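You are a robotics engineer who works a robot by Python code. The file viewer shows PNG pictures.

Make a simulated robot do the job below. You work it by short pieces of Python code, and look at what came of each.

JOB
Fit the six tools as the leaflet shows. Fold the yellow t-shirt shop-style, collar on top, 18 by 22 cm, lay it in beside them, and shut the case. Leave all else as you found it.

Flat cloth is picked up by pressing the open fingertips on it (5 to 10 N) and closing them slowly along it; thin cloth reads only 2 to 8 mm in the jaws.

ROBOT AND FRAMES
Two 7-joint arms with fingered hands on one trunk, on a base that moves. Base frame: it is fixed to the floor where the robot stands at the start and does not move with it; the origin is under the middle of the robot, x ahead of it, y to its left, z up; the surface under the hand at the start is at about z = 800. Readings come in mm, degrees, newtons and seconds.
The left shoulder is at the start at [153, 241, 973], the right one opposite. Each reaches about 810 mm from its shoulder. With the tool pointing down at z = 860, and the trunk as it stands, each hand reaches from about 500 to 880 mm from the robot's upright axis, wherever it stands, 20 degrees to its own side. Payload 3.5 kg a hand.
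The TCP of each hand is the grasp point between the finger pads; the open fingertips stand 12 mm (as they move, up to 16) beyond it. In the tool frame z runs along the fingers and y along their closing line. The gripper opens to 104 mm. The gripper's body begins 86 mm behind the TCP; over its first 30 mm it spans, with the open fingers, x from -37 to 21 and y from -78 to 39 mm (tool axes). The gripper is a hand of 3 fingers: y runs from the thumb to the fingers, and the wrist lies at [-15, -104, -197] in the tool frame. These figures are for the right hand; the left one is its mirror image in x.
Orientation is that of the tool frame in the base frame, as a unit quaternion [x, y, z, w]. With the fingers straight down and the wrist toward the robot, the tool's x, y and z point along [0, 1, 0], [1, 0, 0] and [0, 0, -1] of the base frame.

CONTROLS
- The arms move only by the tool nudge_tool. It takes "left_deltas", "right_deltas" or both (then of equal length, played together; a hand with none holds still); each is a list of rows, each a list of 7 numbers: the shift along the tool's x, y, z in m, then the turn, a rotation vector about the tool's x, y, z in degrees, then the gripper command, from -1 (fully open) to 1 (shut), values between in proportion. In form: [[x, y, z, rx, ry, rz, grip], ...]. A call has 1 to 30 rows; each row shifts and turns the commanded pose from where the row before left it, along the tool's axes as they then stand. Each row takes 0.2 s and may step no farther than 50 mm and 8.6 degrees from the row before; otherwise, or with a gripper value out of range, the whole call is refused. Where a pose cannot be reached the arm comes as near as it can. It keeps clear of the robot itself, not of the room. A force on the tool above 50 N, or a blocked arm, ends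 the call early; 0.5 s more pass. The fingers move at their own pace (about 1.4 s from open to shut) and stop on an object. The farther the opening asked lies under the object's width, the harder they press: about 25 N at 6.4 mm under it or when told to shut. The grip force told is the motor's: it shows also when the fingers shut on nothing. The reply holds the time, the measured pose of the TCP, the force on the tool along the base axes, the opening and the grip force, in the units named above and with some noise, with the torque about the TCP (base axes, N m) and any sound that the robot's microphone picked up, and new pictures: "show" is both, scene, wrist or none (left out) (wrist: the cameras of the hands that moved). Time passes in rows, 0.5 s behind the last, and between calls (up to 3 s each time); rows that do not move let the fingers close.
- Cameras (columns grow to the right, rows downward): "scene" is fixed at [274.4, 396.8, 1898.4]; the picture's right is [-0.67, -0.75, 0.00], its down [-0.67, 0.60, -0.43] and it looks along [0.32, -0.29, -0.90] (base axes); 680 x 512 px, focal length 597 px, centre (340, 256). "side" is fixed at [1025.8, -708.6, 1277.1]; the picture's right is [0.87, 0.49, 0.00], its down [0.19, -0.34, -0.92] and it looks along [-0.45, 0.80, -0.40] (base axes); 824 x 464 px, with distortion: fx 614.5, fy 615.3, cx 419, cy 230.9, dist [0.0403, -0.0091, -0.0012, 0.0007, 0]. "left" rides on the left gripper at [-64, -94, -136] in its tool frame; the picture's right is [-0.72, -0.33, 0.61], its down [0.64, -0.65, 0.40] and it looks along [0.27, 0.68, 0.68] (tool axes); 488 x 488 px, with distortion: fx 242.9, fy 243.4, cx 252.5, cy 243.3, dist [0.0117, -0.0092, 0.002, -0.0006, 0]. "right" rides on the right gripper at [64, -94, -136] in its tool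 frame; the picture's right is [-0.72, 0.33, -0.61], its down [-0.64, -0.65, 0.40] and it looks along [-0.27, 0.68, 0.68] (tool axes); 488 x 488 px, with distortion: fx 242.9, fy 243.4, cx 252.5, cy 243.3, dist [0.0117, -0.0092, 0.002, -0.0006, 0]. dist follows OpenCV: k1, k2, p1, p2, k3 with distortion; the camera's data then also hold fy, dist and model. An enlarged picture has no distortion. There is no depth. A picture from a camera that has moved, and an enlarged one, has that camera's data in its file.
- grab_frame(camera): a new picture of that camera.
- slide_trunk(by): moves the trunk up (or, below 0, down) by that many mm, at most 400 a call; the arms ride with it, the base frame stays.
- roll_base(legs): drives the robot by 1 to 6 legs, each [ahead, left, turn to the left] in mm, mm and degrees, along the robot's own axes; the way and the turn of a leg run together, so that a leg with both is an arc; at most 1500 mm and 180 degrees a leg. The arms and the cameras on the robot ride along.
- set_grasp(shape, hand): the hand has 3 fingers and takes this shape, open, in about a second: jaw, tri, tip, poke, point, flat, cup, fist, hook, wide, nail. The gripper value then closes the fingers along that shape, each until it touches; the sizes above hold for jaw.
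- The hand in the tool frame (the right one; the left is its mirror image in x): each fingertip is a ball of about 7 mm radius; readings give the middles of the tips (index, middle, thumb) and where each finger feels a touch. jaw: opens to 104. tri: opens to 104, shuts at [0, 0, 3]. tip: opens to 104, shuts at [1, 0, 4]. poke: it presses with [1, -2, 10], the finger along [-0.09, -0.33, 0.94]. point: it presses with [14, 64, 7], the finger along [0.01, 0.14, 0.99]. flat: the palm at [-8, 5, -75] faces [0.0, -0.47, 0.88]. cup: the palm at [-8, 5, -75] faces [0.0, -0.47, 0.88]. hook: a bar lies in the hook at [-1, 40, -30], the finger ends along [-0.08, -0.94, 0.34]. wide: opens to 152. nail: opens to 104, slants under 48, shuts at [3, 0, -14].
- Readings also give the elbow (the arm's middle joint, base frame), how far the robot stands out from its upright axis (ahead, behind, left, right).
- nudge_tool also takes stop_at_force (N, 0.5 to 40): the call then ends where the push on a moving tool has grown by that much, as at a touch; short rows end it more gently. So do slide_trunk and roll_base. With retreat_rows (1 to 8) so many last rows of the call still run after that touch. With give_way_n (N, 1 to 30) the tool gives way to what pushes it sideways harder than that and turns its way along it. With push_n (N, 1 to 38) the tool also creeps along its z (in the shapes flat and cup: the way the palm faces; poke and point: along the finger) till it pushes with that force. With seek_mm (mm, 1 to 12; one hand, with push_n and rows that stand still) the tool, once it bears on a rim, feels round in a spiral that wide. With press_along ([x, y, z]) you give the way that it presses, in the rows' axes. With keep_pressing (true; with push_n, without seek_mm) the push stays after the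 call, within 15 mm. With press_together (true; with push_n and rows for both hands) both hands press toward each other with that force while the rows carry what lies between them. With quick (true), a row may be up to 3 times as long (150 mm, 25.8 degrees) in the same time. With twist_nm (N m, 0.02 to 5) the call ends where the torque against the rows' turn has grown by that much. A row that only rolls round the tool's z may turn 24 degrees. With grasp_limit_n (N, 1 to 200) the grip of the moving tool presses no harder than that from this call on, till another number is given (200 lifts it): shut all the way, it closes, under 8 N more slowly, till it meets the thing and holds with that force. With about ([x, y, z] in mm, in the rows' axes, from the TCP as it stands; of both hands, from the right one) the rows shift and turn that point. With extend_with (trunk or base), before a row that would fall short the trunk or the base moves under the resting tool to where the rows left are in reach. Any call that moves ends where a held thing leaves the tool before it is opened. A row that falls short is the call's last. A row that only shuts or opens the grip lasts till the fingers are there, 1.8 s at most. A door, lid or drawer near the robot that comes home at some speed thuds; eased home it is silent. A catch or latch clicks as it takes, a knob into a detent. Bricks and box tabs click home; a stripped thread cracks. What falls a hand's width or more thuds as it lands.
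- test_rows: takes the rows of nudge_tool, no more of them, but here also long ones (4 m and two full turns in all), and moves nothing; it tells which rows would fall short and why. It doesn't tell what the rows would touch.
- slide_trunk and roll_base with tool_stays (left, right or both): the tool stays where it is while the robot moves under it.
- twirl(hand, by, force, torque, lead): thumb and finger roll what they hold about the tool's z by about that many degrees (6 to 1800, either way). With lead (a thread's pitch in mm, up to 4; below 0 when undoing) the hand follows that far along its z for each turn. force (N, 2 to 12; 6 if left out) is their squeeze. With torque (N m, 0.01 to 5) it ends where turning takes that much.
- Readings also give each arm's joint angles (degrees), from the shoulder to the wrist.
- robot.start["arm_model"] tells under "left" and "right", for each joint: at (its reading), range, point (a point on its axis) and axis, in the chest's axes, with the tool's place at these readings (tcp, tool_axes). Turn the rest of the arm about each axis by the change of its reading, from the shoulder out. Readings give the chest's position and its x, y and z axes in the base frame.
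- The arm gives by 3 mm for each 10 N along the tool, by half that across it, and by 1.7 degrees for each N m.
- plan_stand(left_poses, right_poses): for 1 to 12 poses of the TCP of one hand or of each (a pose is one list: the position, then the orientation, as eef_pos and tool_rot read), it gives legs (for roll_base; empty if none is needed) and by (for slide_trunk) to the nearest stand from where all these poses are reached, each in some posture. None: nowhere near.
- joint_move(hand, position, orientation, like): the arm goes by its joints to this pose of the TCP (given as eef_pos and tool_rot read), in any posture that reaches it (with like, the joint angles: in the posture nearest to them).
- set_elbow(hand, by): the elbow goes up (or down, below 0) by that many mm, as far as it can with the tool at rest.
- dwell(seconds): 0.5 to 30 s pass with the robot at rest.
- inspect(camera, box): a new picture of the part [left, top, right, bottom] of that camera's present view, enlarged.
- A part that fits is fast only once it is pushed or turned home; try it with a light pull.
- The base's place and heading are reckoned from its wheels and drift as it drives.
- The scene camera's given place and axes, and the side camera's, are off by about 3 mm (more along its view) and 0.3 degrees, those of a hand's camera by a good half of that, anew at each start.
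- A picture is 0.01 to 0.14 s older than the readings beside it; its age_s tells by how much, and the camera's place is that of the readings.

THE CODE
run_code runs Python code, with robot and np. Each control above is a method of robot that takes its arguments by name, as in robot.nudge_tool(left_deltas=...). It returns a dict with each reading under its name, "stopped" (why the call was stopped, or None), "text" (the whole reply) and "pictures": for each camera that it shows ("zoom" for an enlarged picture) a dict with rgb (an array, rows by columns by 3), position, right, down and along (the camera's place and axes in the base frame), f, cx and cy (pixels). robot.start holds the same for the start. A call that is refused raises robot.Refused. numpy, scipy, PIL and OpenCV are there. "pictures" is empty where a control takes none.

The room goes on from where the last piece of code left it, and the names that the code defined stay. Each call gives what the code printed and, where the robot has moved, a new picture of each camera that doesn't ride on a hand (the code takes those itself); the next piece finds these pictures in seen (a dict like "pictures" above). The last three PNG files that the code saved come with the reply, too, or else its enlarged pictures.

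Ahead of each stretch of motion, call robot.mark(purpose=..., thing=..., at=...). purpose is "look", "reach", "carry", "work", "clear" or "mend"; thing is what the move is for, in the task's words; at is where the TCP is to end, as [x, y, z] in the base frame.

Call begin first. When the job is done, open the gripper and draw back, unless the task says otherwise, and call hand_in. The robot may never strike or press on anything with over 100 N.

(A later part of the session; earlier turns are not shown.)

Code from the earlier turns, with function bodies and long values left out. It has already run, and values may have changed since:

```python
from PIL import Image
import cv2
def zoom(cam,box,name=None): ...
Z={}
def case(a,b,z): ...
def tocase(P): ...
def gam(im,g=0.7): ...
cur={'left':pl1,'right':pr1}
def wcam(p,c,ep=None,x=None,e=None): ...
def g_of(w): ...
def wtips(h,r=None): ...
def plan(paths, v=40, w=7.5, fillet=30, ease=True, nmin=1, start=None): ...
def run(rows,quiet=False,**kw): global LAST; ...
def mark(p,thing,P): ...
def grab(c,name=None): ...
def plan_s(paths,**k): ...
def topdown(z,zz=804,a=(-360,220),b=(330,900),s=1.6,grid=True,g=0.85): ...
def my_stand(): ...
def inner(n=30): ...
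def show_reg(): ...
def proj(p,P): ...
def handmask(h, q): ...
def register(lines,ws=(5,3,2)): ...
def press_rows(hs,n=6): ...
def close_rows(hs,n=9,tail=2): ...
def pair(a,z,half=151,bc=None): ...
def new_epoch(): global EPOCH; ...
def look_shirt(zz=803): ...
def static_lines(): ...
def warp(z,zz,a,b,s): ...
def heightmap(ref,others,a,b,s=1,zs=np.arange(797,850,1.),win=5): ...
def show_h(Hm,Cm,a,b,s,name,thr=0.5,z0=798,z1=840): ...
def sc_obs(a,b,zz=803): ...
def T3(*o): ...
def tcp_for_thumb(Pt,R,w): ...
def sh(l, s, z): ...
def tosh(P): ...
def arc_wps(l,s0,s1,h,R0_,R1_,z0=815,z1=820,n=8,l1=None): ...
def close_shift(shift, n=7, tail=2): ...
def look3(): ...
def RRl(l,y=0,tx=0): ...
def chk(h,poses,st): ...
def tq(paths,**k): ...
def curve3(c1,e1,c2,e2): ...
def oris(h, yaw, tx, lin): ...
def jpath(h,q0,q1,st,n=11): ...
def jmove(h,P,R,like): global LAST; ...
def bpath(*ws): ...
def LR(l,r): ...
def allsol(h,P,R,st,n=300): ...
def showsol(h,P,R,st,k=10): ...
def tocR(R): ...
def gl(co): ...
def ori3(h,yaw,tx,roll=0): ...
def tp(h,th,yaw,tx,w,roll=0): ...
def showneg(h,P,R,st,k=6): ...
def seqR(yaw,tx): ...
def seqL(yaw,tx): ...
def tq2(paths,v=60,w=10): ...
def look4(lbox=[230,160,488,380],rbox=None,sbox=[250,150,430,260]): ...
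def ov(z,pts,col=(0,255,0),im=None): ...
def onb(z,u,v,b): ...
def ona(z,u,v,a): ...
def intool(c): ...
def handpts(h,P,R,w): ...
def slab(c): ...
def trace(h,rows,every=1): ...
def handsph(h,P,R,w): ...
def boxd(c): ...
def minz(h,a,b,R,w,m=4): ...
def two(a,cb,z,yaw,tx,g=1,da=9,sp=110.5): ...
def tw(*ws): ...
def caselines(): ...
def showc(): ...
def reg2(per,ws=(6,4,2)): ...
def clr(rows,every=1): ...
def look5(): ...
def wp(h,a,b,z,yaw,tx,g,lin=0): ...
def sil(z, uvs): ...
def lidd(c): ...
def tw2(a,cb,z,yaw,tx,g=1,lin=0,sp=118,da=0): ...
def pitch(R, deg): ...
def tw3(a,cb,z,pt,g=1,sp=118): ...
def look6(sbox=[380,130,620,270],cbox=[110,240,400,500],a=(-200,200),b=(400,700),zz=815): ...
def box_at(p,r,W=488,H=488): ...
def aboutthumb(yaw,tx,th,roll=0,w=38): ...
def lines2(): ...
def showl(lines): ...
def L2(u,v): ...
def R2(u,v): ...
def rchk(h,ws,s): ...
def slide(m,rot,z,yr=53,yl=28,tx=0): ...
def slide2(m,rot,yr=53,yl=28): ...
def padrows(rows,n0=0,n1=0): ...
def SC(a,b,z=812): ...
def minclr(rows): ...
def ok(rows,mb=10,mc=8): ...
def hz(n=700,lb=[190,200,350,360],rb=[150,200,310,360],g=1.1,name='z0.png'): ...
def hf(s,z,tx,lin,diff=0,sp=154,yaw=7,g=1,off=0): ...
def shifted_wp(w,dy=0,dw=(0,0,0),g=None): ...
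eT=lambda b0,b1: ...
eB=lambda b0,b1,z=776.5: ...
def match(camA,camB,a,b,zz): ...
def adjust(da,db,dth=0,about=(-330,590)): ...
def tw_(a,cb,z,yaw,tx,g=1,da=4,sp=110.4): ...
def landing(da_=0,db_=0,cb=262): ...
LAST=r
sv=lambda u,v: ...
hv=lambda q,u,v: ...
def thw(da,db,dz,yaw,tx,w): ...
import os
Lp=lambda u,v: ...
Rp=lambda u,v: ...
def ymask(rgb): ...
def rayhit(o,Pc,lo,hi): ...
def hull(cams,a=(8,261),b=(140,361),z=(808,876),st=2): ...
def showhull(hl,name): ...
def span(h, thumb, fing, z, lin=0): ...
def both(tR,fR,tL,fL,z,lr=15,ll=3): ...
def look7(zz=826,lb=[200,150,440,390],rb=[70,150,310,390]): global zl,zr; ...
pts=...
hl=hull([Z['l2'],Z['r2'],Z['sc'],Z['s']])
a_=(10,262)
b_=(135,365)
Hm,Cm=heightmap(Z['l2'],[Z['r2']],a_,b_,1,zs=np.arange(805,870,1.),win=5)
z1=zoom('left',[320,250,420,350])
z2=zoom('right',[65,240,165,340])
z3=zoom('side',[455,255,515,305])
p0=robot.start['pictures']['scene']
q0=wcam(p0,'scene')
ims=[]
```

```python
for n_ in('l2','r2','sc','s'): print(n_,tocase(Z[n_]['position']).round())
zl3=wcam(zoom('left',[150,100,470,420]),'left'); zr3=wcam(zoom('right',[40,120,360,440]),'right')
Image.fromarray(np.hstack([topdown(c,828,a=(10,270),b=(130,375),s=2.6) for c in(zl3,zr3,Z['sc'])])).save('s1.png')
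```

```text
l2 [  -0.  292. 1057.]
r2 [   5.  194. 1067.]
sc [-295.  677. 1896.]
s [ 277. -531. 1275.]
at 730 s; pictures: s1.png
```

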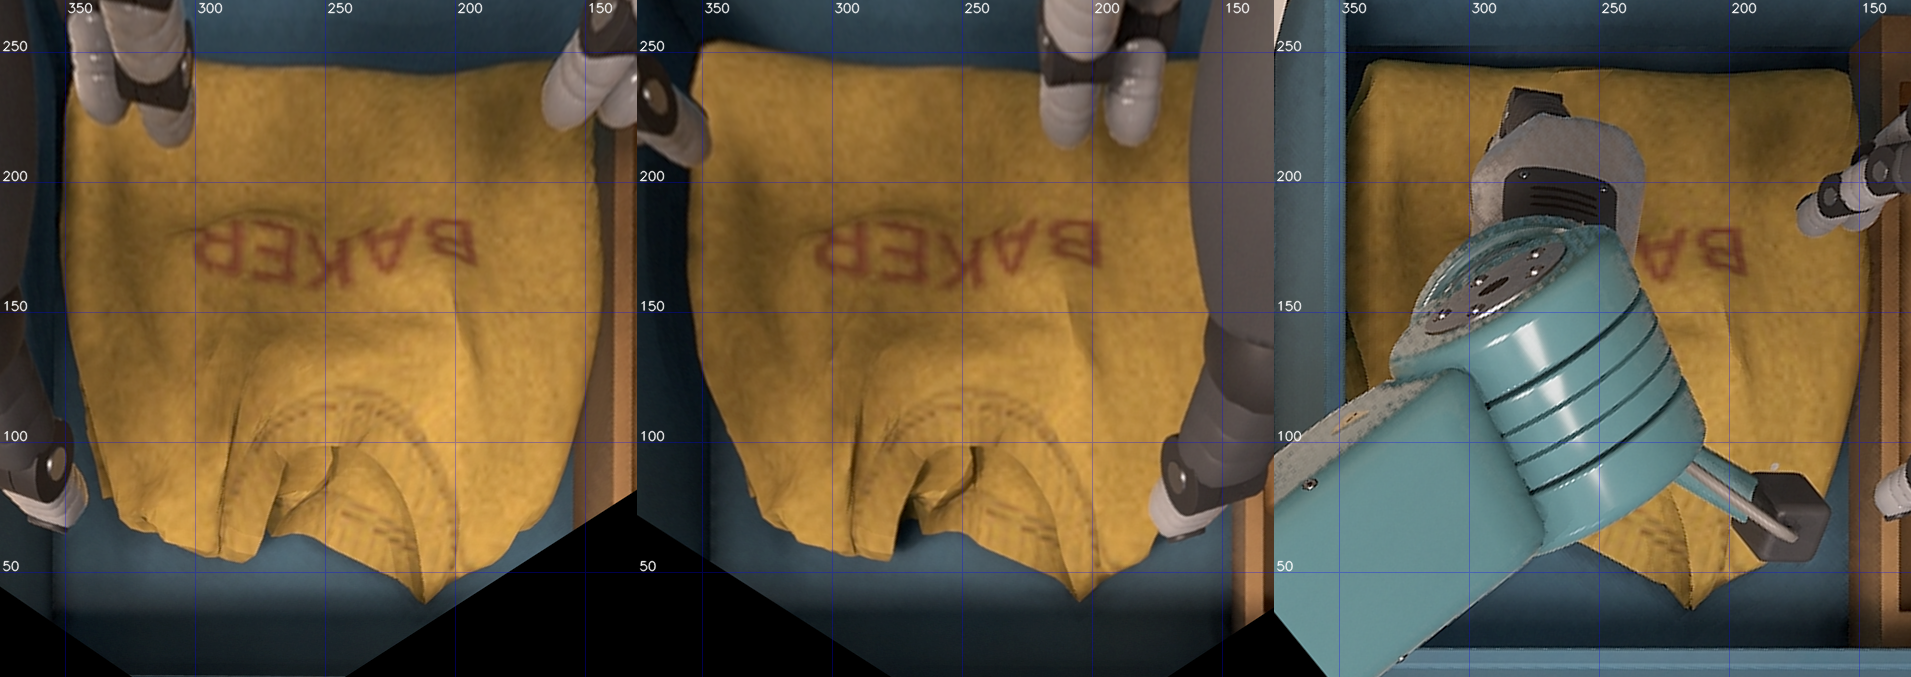

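```python
z1=zoom('left',[400,170,488,290]); z2=zoom('left',[270,300,370,380]); z3=zoom('side',[432,290,492,330]); z4=zoom('right',[55,215,135,295])
rs=lambda z,g,w,h:cv2.resize(gam(z['rgb'],g),(w,h),interpolation=cv2.INTER_CUBIC)
Image.fromarray(np.vstack([np.hstack([rs(z1,0.9,560,560),rs(z3,0.7,1000,560)]),np.hstack([rs(z2,0.8,560,560),rs(z4,0.7,560,560),np.zeros((560,440,3),np.uint8)])])).save('s1.png')
print('held R hem corner',T3((Z['l'],412,146),(Z['r'],226,323)))
for n_,(p,q) in {'Rcollar':((650,245),(1205,490)),'Lcollar':((528,580),(968,295)),'backcollar':((630,588),(1100,615))}.items():
    print(n_,T3((Z['l'],p[0]/3.4+200,p[1]/3.4+110),(Z['r'],(q[0]-850)/3.4+60,q[1]/3.4+110)))
```

```text
held R hem corner (array([152.8, 188.6, 946.5]), [0.9, 0.9])
Rcollar (array([138.5, 232.4, 951.4]), [1.9, 1.9])
Lcollar (array([136.8, 286.3, 937.7]), [1.2, 1.2])
backcollar (array([176.7, 251.8, 885.6]), [0.5, 0.5])
at 730 s; pictures: s1.png
```

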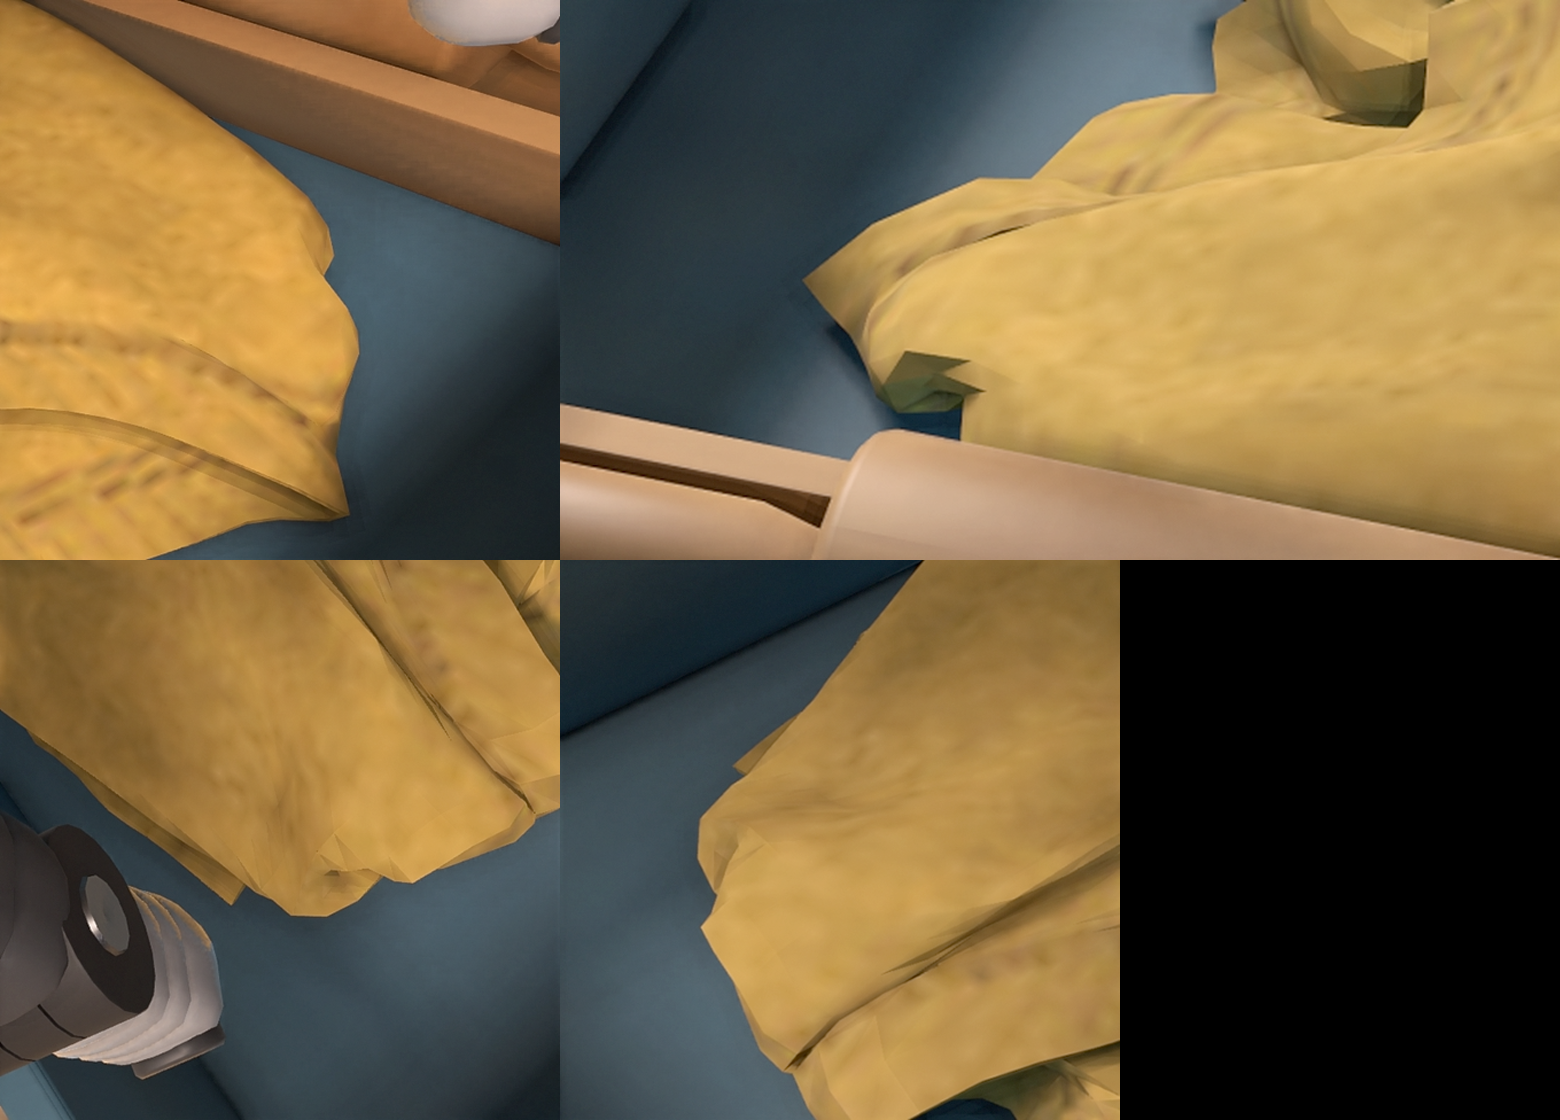

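```python
def fp(h,f,yaw,tx,w,lin=0):
    # pose with the middle of the two finger tips at f=(a,b,z)
    s=1 if h=='right' else -1; R=oris(h,s*yaw,tx,lin); return (case(*f)-R@np.array([-2.3*s,6.8+w/2,4.]),R,g_of(w))
def chk(w):
    C={h:handsph(h,w[h][0],w[h][1],(1-w[h][2])*52) for h in w}; (c1,r1),(c2,r2)=C.values()
    print({h:(tocase(w[h][0]).round().tolist(),'thumb',tocase(w[h][0]+w[h][1]@np.array([0,-8-(1-w[h][2])*26,3])).round().tolist(),float((boxd(C[h][0])-C[h][1]).min().round(1)),int((boxd(C[h][0])-C[h][1]).argmin())) for h in w},'between',round((np.linalg.norm(c1[:,None]-c2[None],axis=2)-r1[:,None]-r2[None]).min()))
for tx in(0,4):
    for w_ in(21,0):
        chk({'right':fp('right',(75,195,820),30,tx,w_),'left':fp('left',(79,302,820),22,tx,w_)})
P1={'right':fp('right',(72,194,868),30,3,24),'left':fp('left',(76,303,868),22,3,24)}
P2={'right':fp('right',(75,195,826),30,3,22),'left':fp('left',(79,302,826),22,3,22)}
rows=plan_s(tw(P1,P2),v=14,w=5,fillet=15); ok(rows,mc=5); clr(rows)
```

```text
{'right': ([59.0, 188.0, 824.0], 'thumb', [43.0, 179.0, 821.0], 6.4, 3), 'left': ([62.0, 306.0, 824.0], 'thumb', [45.0, 313.0, 821.0], 7.3, 3)} between 42
{'right': ([68.0, 194.0, 824.0], 'thumb', [61.0, 190.0, 821.0], 17.0, 4), 'left': ([72.0, 302.0, 824.0], 'thumb', [64.0, 305.0, 821.0], 18.2, 4)} between 33
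{'right': ([59.0, 188.0, 823.0], 'thumb', [43.0, 179.0, 818.0], 3.5, 3), 'left': ([62.0, 306.0, 823.0], 'thumb', [45.0, 313.0, 818.0], 4.2, 3)} between 50
{'right': ([68.0, 194.0, 824.0], 'thumb', [61.0, 190.0, 820.0], 11.4, 4), 'left': ([72.0, 302.0, 824.0], 'thumb', [64.0, 305.0, 820.0], 12.4, 4)} between 41
rows 9 every row is in reach between 48.3 case 3.6 NOT OK
0 r [96.0, 187.0, 912.0] 44.2 l [96.0, 319.0, 910.0] 37.1 between 52
1 r [86.0, 187.0, 902.0] 35.7 l [87.0, 316.0, 901.0] 32.7 between 51
2 r [76.0, 187.0, 893.0] 28.6 l [78.0, 314.0, 892.0] 29.1 between 50
3 r [66.0, 187.0, 883.0] 23.4 l [69.0, 311.0, 882.0] 24.6 between 50
4 r [58.0, 187.0, 872.0] 16.7 l [61.0, 309.0, 872.0] 17.8 between 51
5 r [56.0, 187.0, 859.0] 11.7 l [59.0, 308.0, 859.0] 12.5 between 50
6 r [57.0, 187.0, 845.0] 8.4 l [60.0, 307.0, 845.0] 9.0 between 49
7 r [58.0, 188.0, 834.0] 3.6 l [61.0, 307.0, 834.0] 4.4 between 49
8 r [58.0, 188.0, 829.0] 3.6 l [62.0, 307.0, 829.0] 4.4 between 48
at 730 s; pictures: scene, side
```

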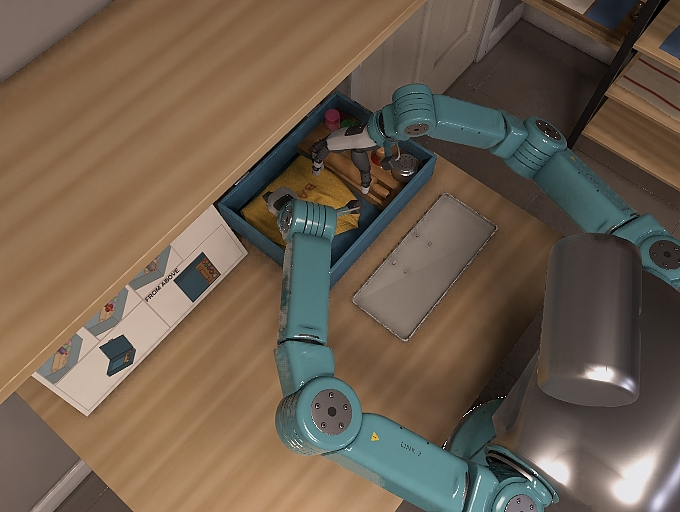

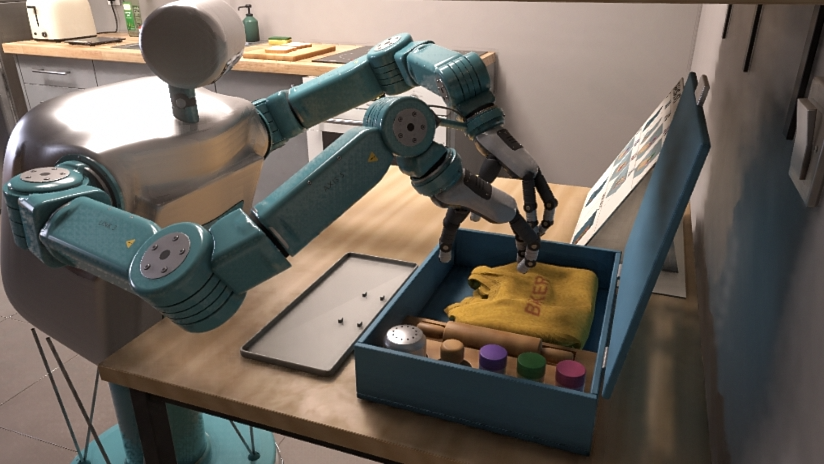

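```python
S1={'right':fp('right',(196,212,868),22,0,42,4),'left':fp('left',(196,292,868),22,0,42,2)}
S2={'right':fp('right',(198,212,828),22,0,40,4),'left':fp('left',(198,292,828),22,0,40,2)}
S3={'right':fp('right',(212,212,828),22,0,40,4),'left':fp('left',(212,292,828),22,0,40,2)}
chk(S2); chk(S3); print([round((lidd(handsph(h,*S3[h][:2],40)[0])-handsph(h,*S3[h][:2],40)[1]).min()) for h in S3])
rows=plan_s(tw(S1,S2),v=18,w=5,fillet=20)
if ok(rows,mb=12,mc=8):
    mark('work','yellow t-shirt',S3['right'][0]); r=run(rows)
    st={h:S2[h][:2] for h in S2}
    rows=padrows(plan(tw(S3),v=4,w=2,start=st),3,0)
    r=run(rows,push_n=3.5)
    Z['s']=wcam(zoom('side',[420,210,620,350]),'side'); Z['sc']=wcam(zoom('scene',[200,80,440,300]),'scene')
    Image.fromarray(np.hstack([cv2.resize(gam(Z['s']['rgb'],0.8),(1100,620)),cv2.resize(topdown(Z['sc'],826,a=(-20,290),b=(110,400),s=3),(580,620))])).save('s1.png')
    grab('left'); grab('right'); Z['l']=wcam(cur['left'],'left'); Z['r']=wcam(cur['right'],'right')
    Image.fromarray(np.hstack([cv2.resize(gam(cur[h]['rgb'],0.8),(800,800),interpolation=cv2.INTER_CUBIC) for h in('left','right')])).save('s3.png')
    for h in('right','left'): print(h,[tocase(p).round(1).tolist() for p in wtips(h)])
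```

```text
{'right': ([172.0, 204.0, 832.0], 'thumb', [146.0, 194.0, 829.0], 28.4, 12), 'left': ([172.0, 300.0, 832.0], 'thumb', [146.0, 310.0, 829.0], 28.9, 12)} between 17
{'right': ([186.0, 204.0, 832.0], 'thumb', [160.0, 194.0, 829.0], 14.4, 12), 'left': ([186.0, 300.0, 832.0], 'thumb', [160.0, 310.0, 829.0], 14.9, 12)} between 17
[28, 29]
rows 8 every row is in reach between 17.4 case 28.4 OK
rows 8
right W [8.075e+02 6.000e-01 8.312e+02] case [172.8 203.  831.2] yaw 21.9 z [-0.026  0.06  -0.998] F [0.3, 1.2, 2.1] T [0.01, -0.06, 0.04] w 30.9 gf 9.1 
   tips [[6.6, 13.7, 0.9], [-11.1, 20.6, 1.7], [1.6, -7.1, -2.2]] q [106.5, 8.7, -62.6, 51.0, 61.6, -70.2, 17.1] elb [-143.3   -6.   956.9]
left W [792.   97.1 832.6] case [172.4 300.7 832.6] yaw -21.7 z [-0.011 -0.038 -0.999] F [-0.5, 0.1, 1.1] T [-0.01, 0.02, 0.01] w 36.9 gf 2.1 
   tips [[-6.2, 23.4, 3.7], [10.7, 25.1, 3.6], [0.0, -23.1, 2.3]] q [124.3, 9.6, -104.8, 51.7, 95.6, -52.4, 23.8] elb [-144.3  521.8 1031.8]
  t 731.7 stopped: None ["left joints allow a turn about the tool's z of: [30.0, -60.0]", "right joints allow a turn about the tool's z of: [60.0, -30.0]"]
rows 8
right W [818.2   2.8 832.1] case [183.7 203.5 832.1] yaw 21.9 z [-0.026  0.063 -0.998] F [-2.1, 0.8, 3.3] T [-0.01, -0.03, -0.01] w 22.7 gf 0.5 
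   tips [[5.7, 15.3, 3.5], [-11.0, 15.1, 3.4], [0.6, -18.0, 1.8]] q [107.8, 5.3, -61.8, 42.5, 62.4, -68.3, 12.3] elb [-143.7   16.6  967. ]
left W [805.1  98.  829.5] case [185.4 299.6 829.5] yaw -21.7 z [-0.011 -0.038 -0.999] F [-1.6, 0.2, 3.0] T [0.0, 0.05, 0.02] w 35.8 gf 0.8 
   tips [[-6.2, 23.4, 3.7], [10.8, 23.2, 2.6], [-0.9, -25.8, 2.9]] q [122.1, 6.2, -102.9, 43.2, 97.1, -53.2, 18.0] elb [-144.   503.9 1021.6]
  t 734.0 stopped: None ["left joints allow a turn about the tool's z of: [20.0, -50.0]", "right joints allow a turn about the tool's z of: [50.0, -20.0]"]
right [[195.7, 214.7, 828.9], [201.7, 199.2, 827.9], [166.7, 197.5, 830.3]]
left [[204.8, 285.1, 826.1], [210.9, 301.0, 826.5], [161.0, 308.2, 826.5]]
at 734 s; pictures: scene, side, s1.png, s3.png
```

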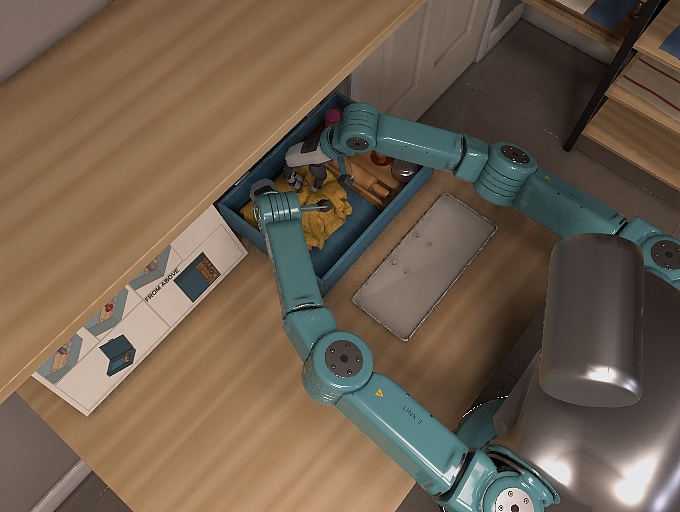

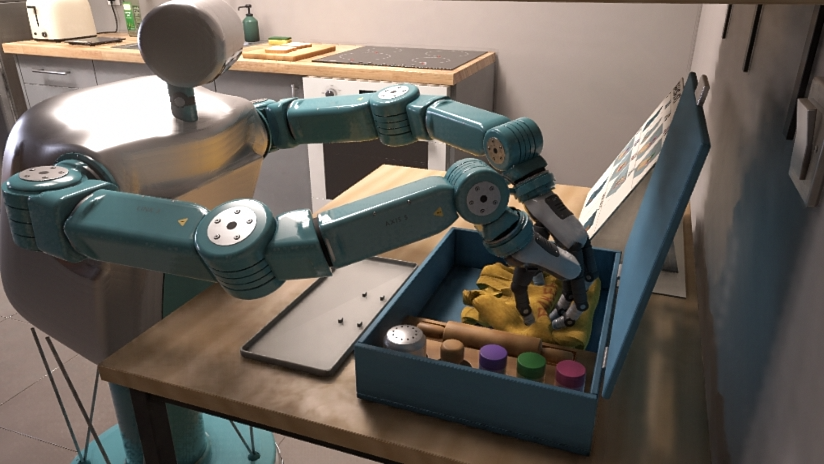

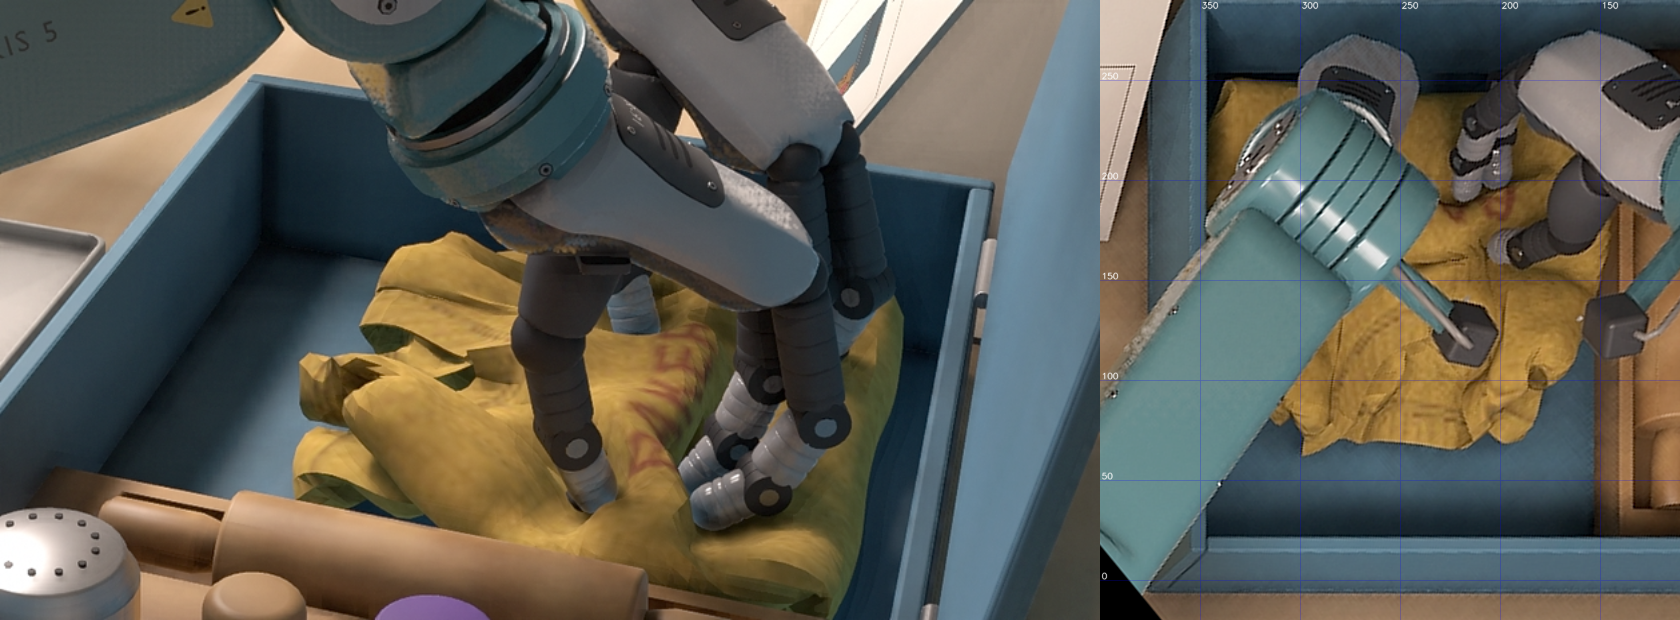

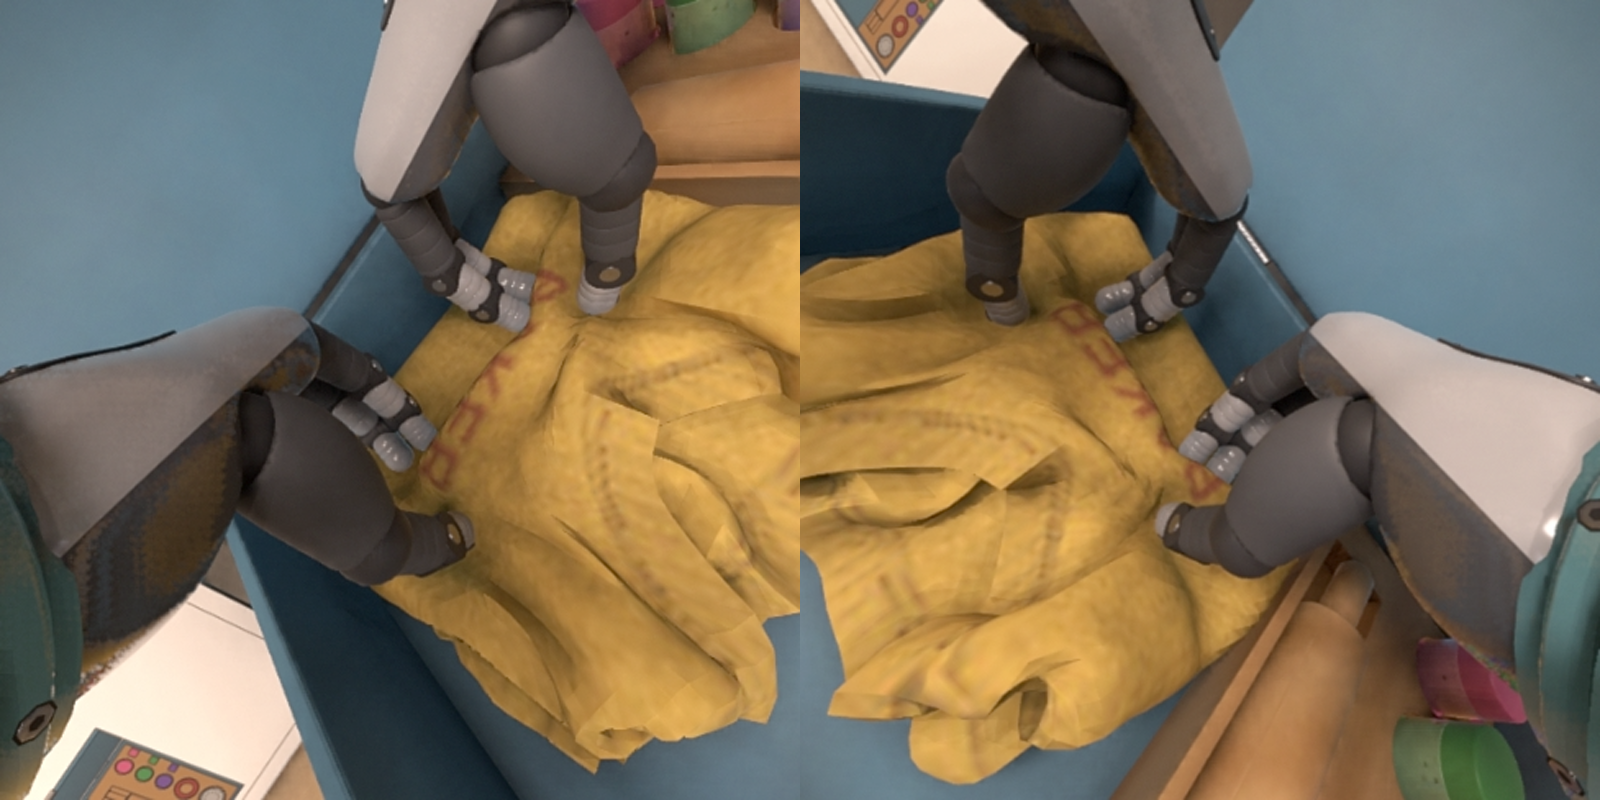

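```python
print(LAST['text'][:1500])
zl3=wcam(zoom('left',[188,150,488,488]),'left'); zr3=wcam(zoom('right',[0,170,320,488]),'right'); zs3=wcam(zoom('side',[445,245,565,335]),'side')
Image.fromarray(np.hstack([topdown(c,822,a=(10,270),b=(130,375),s=2.6) for c in(zl3,zr3,Z['sc'])])).save('s1.png')
Image.fromarray(rs(zs3,0.7,1400,784)).save('s2.png')
```

```text
time: 734.0
left_eef_pos: [788.9, 126.6, 828.9]
left_tool_rot: [0.771, 0.636, -0.014, 0.014]
left_ft_force: [-1.6, 0.2, 3.0]
left_torque: [0.0, 0.05, 0.02]
left_width: 35.8
left_gripper_force: 0.8
left_shape: jaw
left_fingertips: [[-6.2, 23.4, 3.7], [10.8, 23.2, 2.6], [-0.9, -25.8, 2.9]]
left_joint angles: [122.1, 6.2, -102.9, 43.2, 97.1, -53.2, 18.0]
left_elbow: [427.3, 266.1, 1021.0]
right_eef_pos: [805.1, 31.9, 831.5]
right_tool_rot: [0.48, 0.877, 0.016, -0.03]
right_ft_force: [-2.1, 0.8, 3.3]
right_torque: [-0.01, -0.03, -0.01]
right_width: 22.7
right_gripper_force: 0.5
right_shape: jaw
right_fingertips: [[5.7, 15.3, 3.5], [-11.0, 15.1, 3.4], [0.6, -18.0, 1.8]]
right_joint angles: [107.8, 5.3, -61.8, 42.5, 62.4, -68.3, 12.3]
right_elbow: [518.2, -212.7, 966.4]
left joints allow a turn about the tool's z of: [20.0, -50.0]
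right joints allow a turn about the tool's z of: [50.0, -20.0]
trunk travel left (down, up): [-74.0, 680.0]
robot x, y, heading: [29.1, -58.8, 10.6]
stands out: [846.0, 240.0, 317.0, 320.0]
chest position: [158.5, -34.1, 979.1]
chest axes: [[0.913, 0.1675, -0.372], [-0.1805, 0.9836, 0.0], [0.3659, 0.0671, 0.9282]]
at 734 s; pictures: s1.png, s2.png
```

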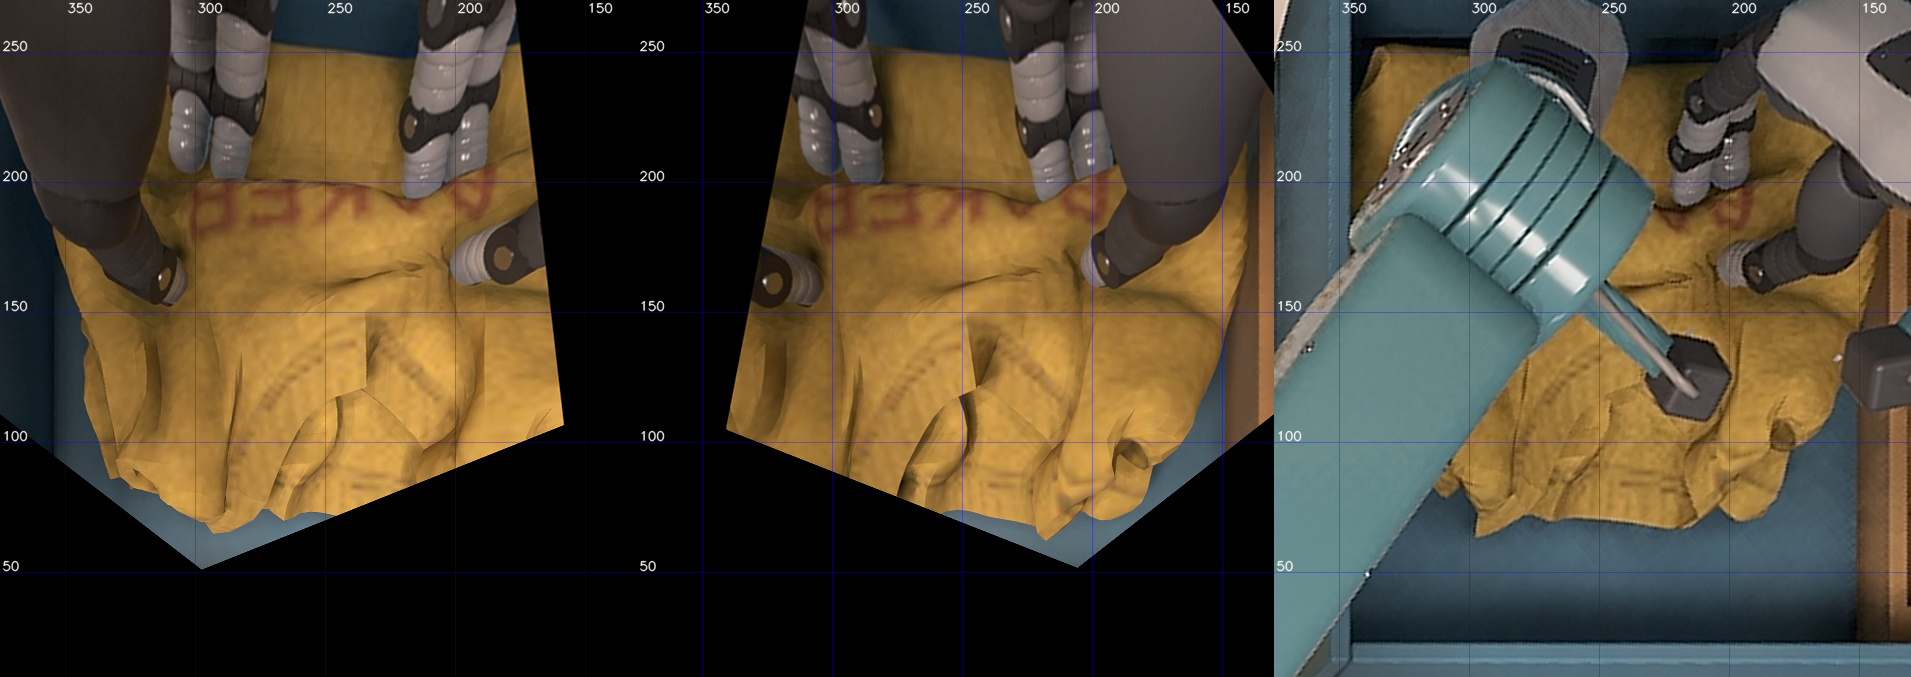

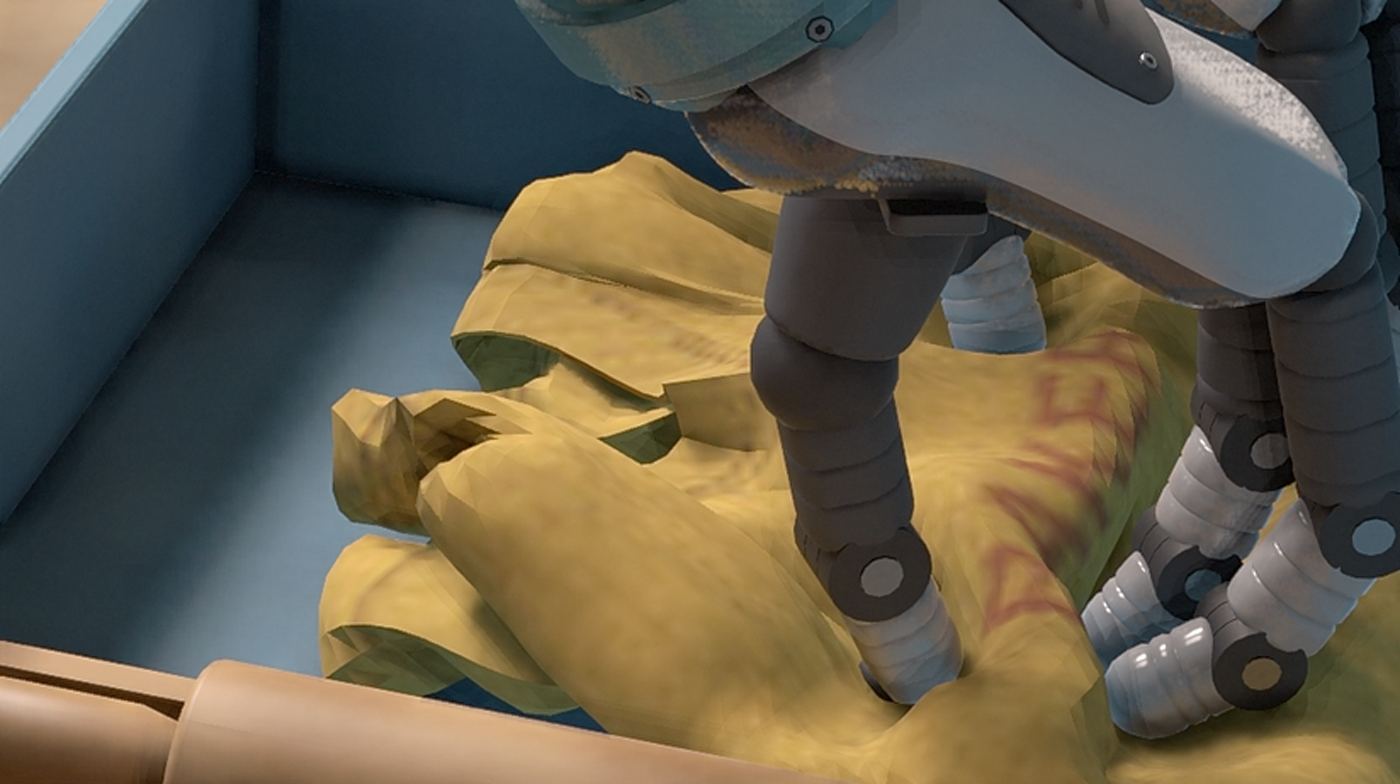

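```python
S4={'right':fp('right',(211,212,828.5),22,1,50,4),'left':fp('left',(217,292,826.5),22,1,50,2)}
chk(S4)
rows=plan_s(tw(S4),v=2.2,w=1)
n=len(rows['right_deltas'])
for k_ in rows:
    for i,row in enumerate(rows[k_]): row[6]=g_of(44 if i<2 else 50)
if ok(rows,mb=12,mc=6):
    mark('mend','yellow t-shirt',S4['right'][0]); r=run(rows,push_n=3.5)
    for h in('right','left'): print(h,[tocase(p).round(1).tolist() for p in wtips(h)])
    U1={'right':fp('right',(208,211,858),22,1,50,4),'left':fp('left',(214,293,858),22,1,50,2)}
    U2={'right':fp('right',(130,196,895),28,2,50,2),'left':fp('left',(134,304,895),22,2,50,2)}
    rows=plan_s(tw(U1,U2),v=18,w=4,fillet=20)
    if ok(rows,mb=12,mc=6):
        mark('reach','yellow t-shirt',U2['right'][0]); r=run(rows); look7(lb=[180,130,460,410],rb=[50,130,330,410])
```

```text
{'right': ([181.0, 202.0, 832.0], 'thumb', [150.0, 190.0, 828.0], 18.2, 12), 'left': ([187.0, 302.0, 830.0], 'thumb', [156.0, 314.0, 826.0], 12.7, 12)} between 23
rows 4 every row is in reach between 18.2 case 12.7 OK
rows 4
right W [816.2   1.3 833.2] case [181.5 202.4 833.2] yaw 21.7 z [-0.01   0.07  -0.997] F [-0.8, -0.2, 4.6] T [0.02, -0.07, -0.03] w 55.8 gf 12.6 
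   tips [[6.6, 36.6, 4.4], [-11.4, 35.3, 4.0], [0.4, -35.8, 3.1]] q [106.7, 7.6, -61.8, 47.4, 61.7, -68.3, 14.6] elb [-144.1    2.9  958.6]
left W [806.1  99.9 829.9] case [186.6 301.4 829.9] yaw -21.8 z [ 0.006 -0.036 -0.999] F [1.2, -1.0, 3.1] T [0.01, 0.03, 0.03] w 52.8 gf 5.6 
   tips [[-6.3, 33.8, 3.8], [11.1, 33.6, 4.0], [-0.5, -34.1, 3.0]] q [122.3, 6.9, -103.4, 44.6, 96.0, -52.1, 19.0] elb [-144.5  506.5 1020.6]
  t 735.5 stopped: None ["left joints allow a turn about the tool's z of: [20.0, -50.0]", "right joints allow a turn about the tool's z of: [50.0, -20.0]"]
right [[213.1, 222.4, 829.8], [218.5, 205.2, 829.0], [148.1, 189.8, 829.5]]
left [[215.7, 282.8, 826.9], [222.0, 299.1, 826.1], [154.8, 313.5, 826.2]]
rows 8 every row is in reach between 23.0 case 13.5 OK
rows 8
right W [739.6 -30.2 896. ] case [101. 183. 896.] yaw 27.8 z [ 0.014  0.049 -0.999] F [0.2, 0.7, 0.2] T [0.01, 0.0, 0.01] w 47.6 gf 0.0 
   tips [[6.3, 31.8, 3.7], [-10.4, 32.3, 3.7], [0.4, -32.1, 4.9]] q [106.3, 21.6, -58.0, 79.5, 64.2, -81.6, 23.5] elb [-157.2  -70.8  964.5]
left W [724.  100.3 896.1] case [105.6 314.4 896.1] yaw -22.1 z [ 0.018 -0.042 -0.999] F [-0.1, 0.4, -0.6] T [-0.04, 0.0, -0.03] w 48.6 gf 0.0 
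   tips [[-6.2, 32.6, 3.9], [11.6, 32.1, 3.9], [-0.1, -33.1, 3.2]] q [135.1, 22.2, -104.7, 78.7, 90.2, -56.0, 39.2] elb [-174.7  585.6 1082.2]
  t 739.3 stopped: None ["left joints allow a turn about the tool's z of: [70.0, -90.0]", "right joints allow a turn about the tool's z of: [100.0, -60.0]"]
at 739 s; pictures: scene, side, s1.png, s3.png
```

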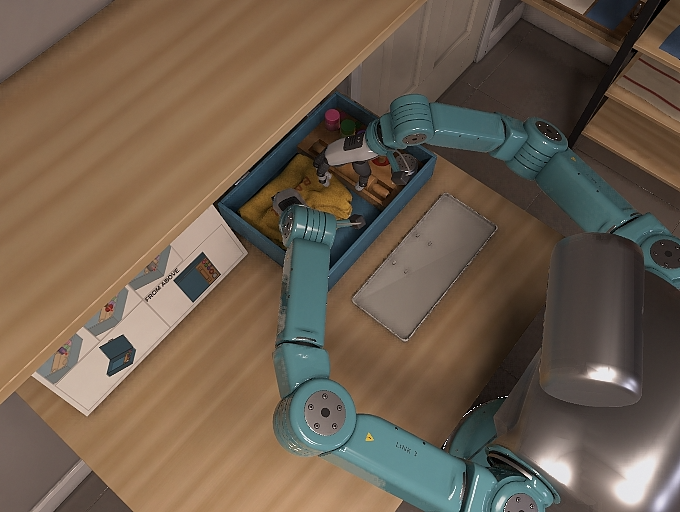

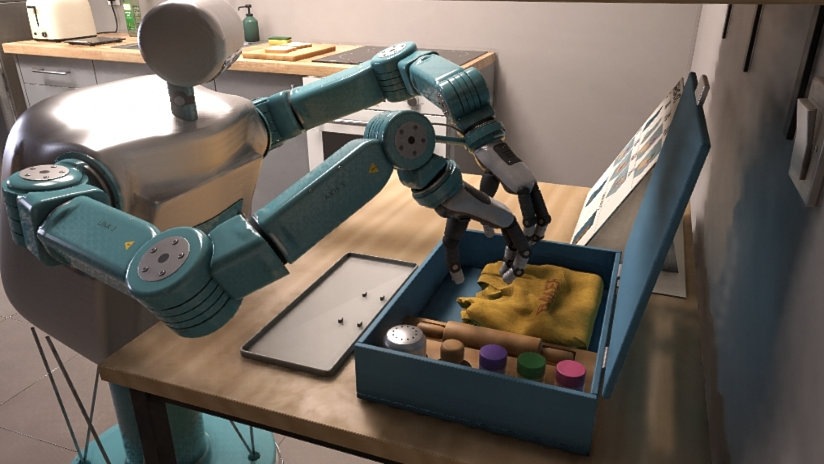

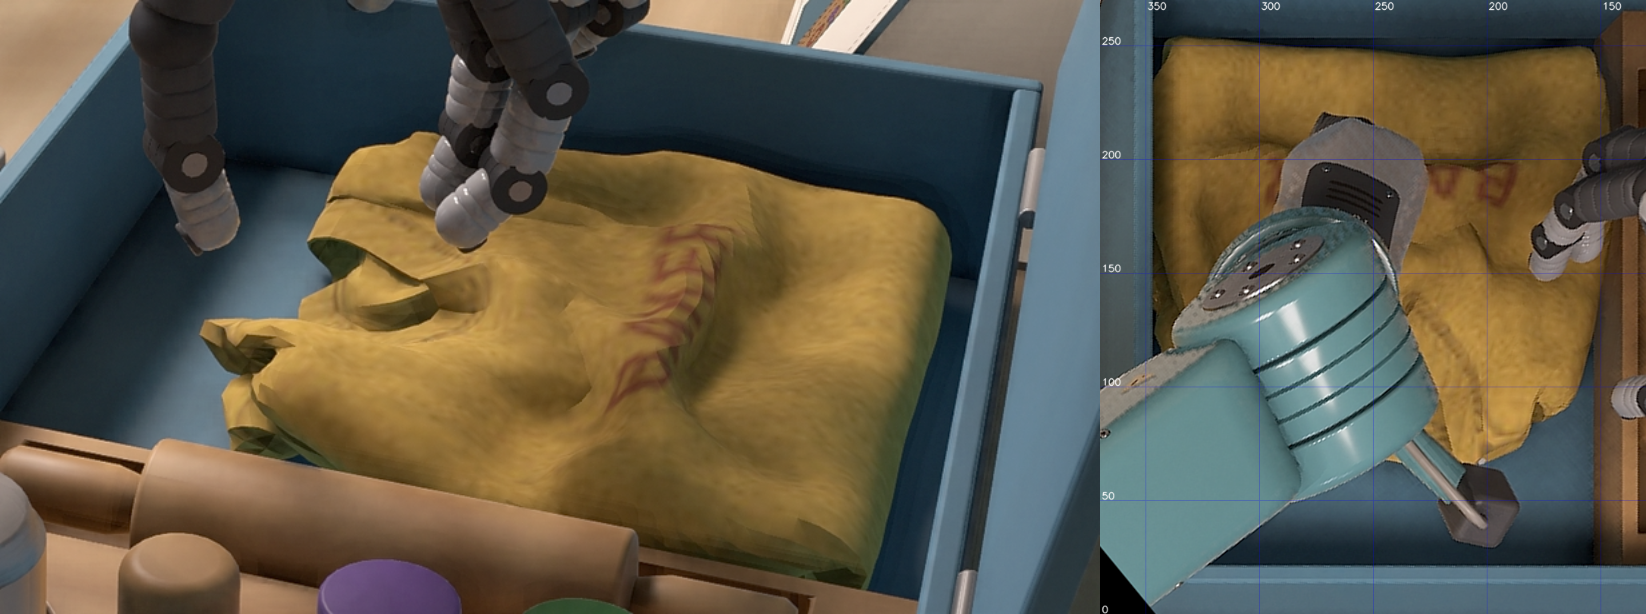

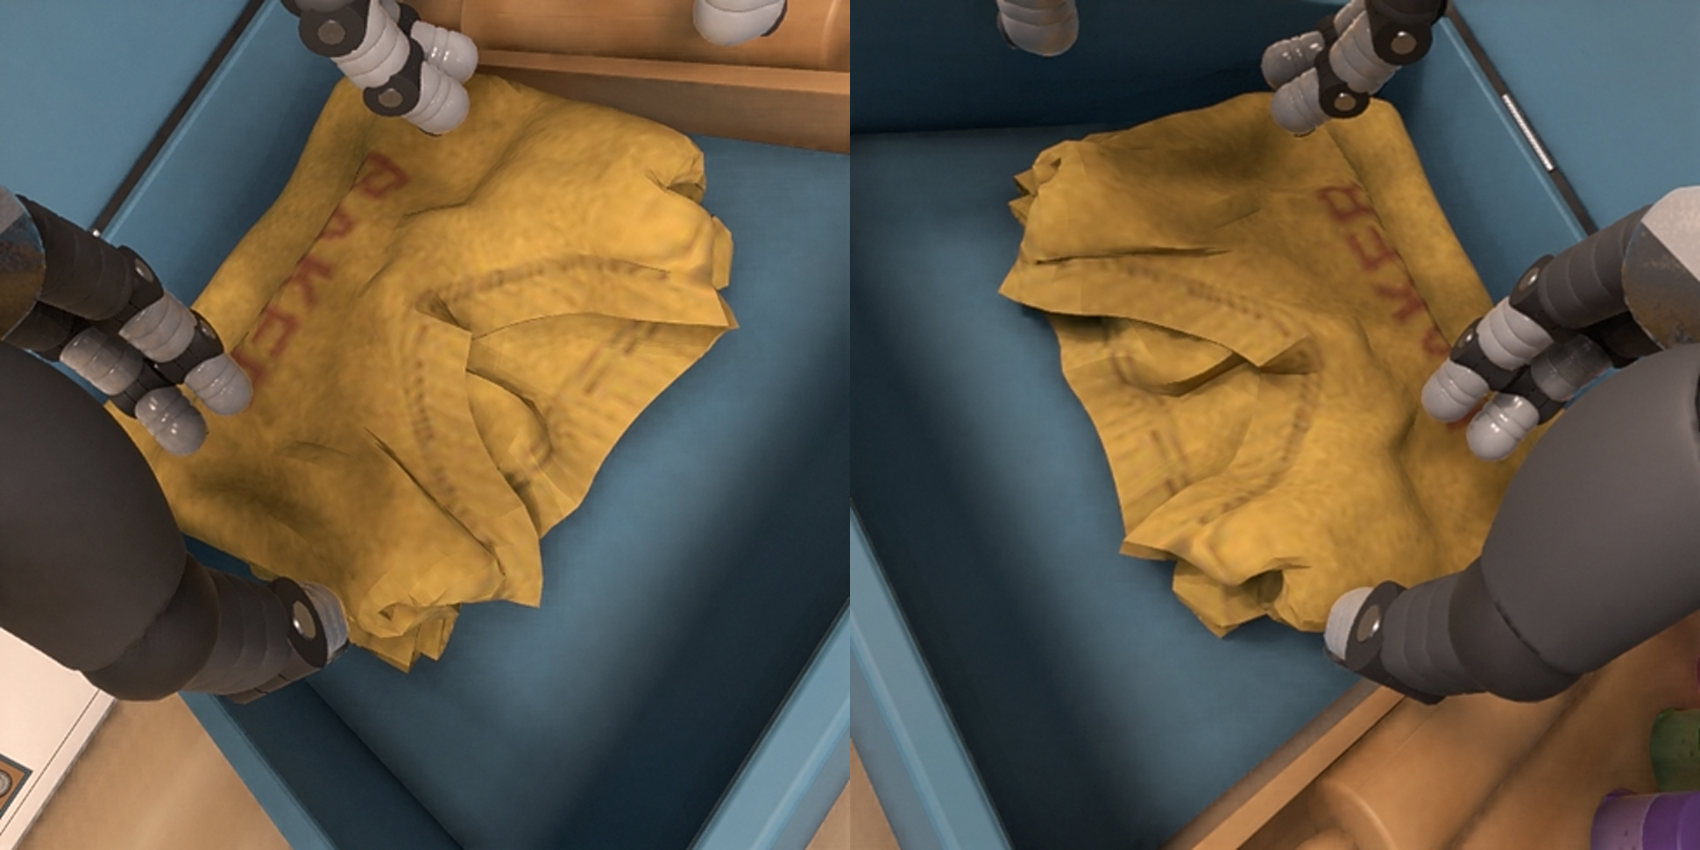

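```python
pts={'R collar tip':((738,327),(1120,553)),'L collar tip':((540,606),(1000,292)),'R seam':((712,277),(1185,555)),'L seam':((503,572),(1033,264)),'collar front':((471,332),(1266,365)),
'R sh notch':((655,175),(1305,567)),'R sh corner':((703,170),(1300,625)),'R sh mid':((712,228),(1235,585)),'L sh corner':((385,637),(1040,160)),'L sh mid':((450,605),(1030,205)),'L hem1':((408,672),(1016,177)),'L hem2':((436,659),(1009,205)),'R hem':((720,218),(1222,637)),'R hem2':((725,288),(1175,585)),'back collar':((583,497),(1062,370))}
for n_,(p,q) in pts.items(): print(n_,*T3(Lp(*p),Rp(*q)))
a_=(30,262);b_=(135,365)
Hm,Cm=heightmap(Z['l2'],[Z['r2']],a_,b_,1,zs=np.arange(805,870,1.),win=4)
show_h(Hm,Cm,a_,b_,1,'h.png',0.4,805,865); hh=cv2.resize(np.array(Image.open('h.png')),(690,696)); os.remove('h.png')
Image.fromarray(np.hstack([hh]+[cv2.resize(topdown(c,832,a=a_,b=b_,s=3),(690,696)) for c in(Z['l2'],Z['r2'])])).save('s1.png')
zs3=wcam(zoom('side',[445,250,545,335]),'side'); Image.fromarray(rs(zs3,0.7,1400,784)).save('s2.png')
```

```text
R collar tip [ 56.7 209.9 830.1] [0.4, 0.4]
L collar tip [ 65.6 296.7 814.3] [0.1, 0.1]
R seam [ 67.5 201.2 836. ] [0.6, 0.6]
L seam [ 71.2 294.8 831.3] [0.6, 0.6]
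collar front [114.1 240.9 841.7] [0.4, 0.4]
R sh notch [ 89.6 182.3 847.5] [0.2, 0.2]
R sh corner [ 87.  169.1 833.4] [1.0, 1.0]
R sh mid [ 74.5 187.8 836.6] [1.0, 1.0]
L sh corner [ 87.  327.9 833.2] [0.8, 0.8]
L sh mid [ 75.1 309.6 838.1] [0.4, 0.4]
L hem1 [ 84.8 333.9 816.5] [0.1, 0.1]
L hem2 [ 80.8 326.2 813.3] [0.6, 0.6]
R hem [ 75.6 177.5 822.7] [3.2, 3.2]
R hem2 [ 68.2 196.3 821. ] [0.1, 0.1]
back collar [ 68.9 265.7 820.6] [0.5, 0.5]
at 739 s; pictures: s2.png
```

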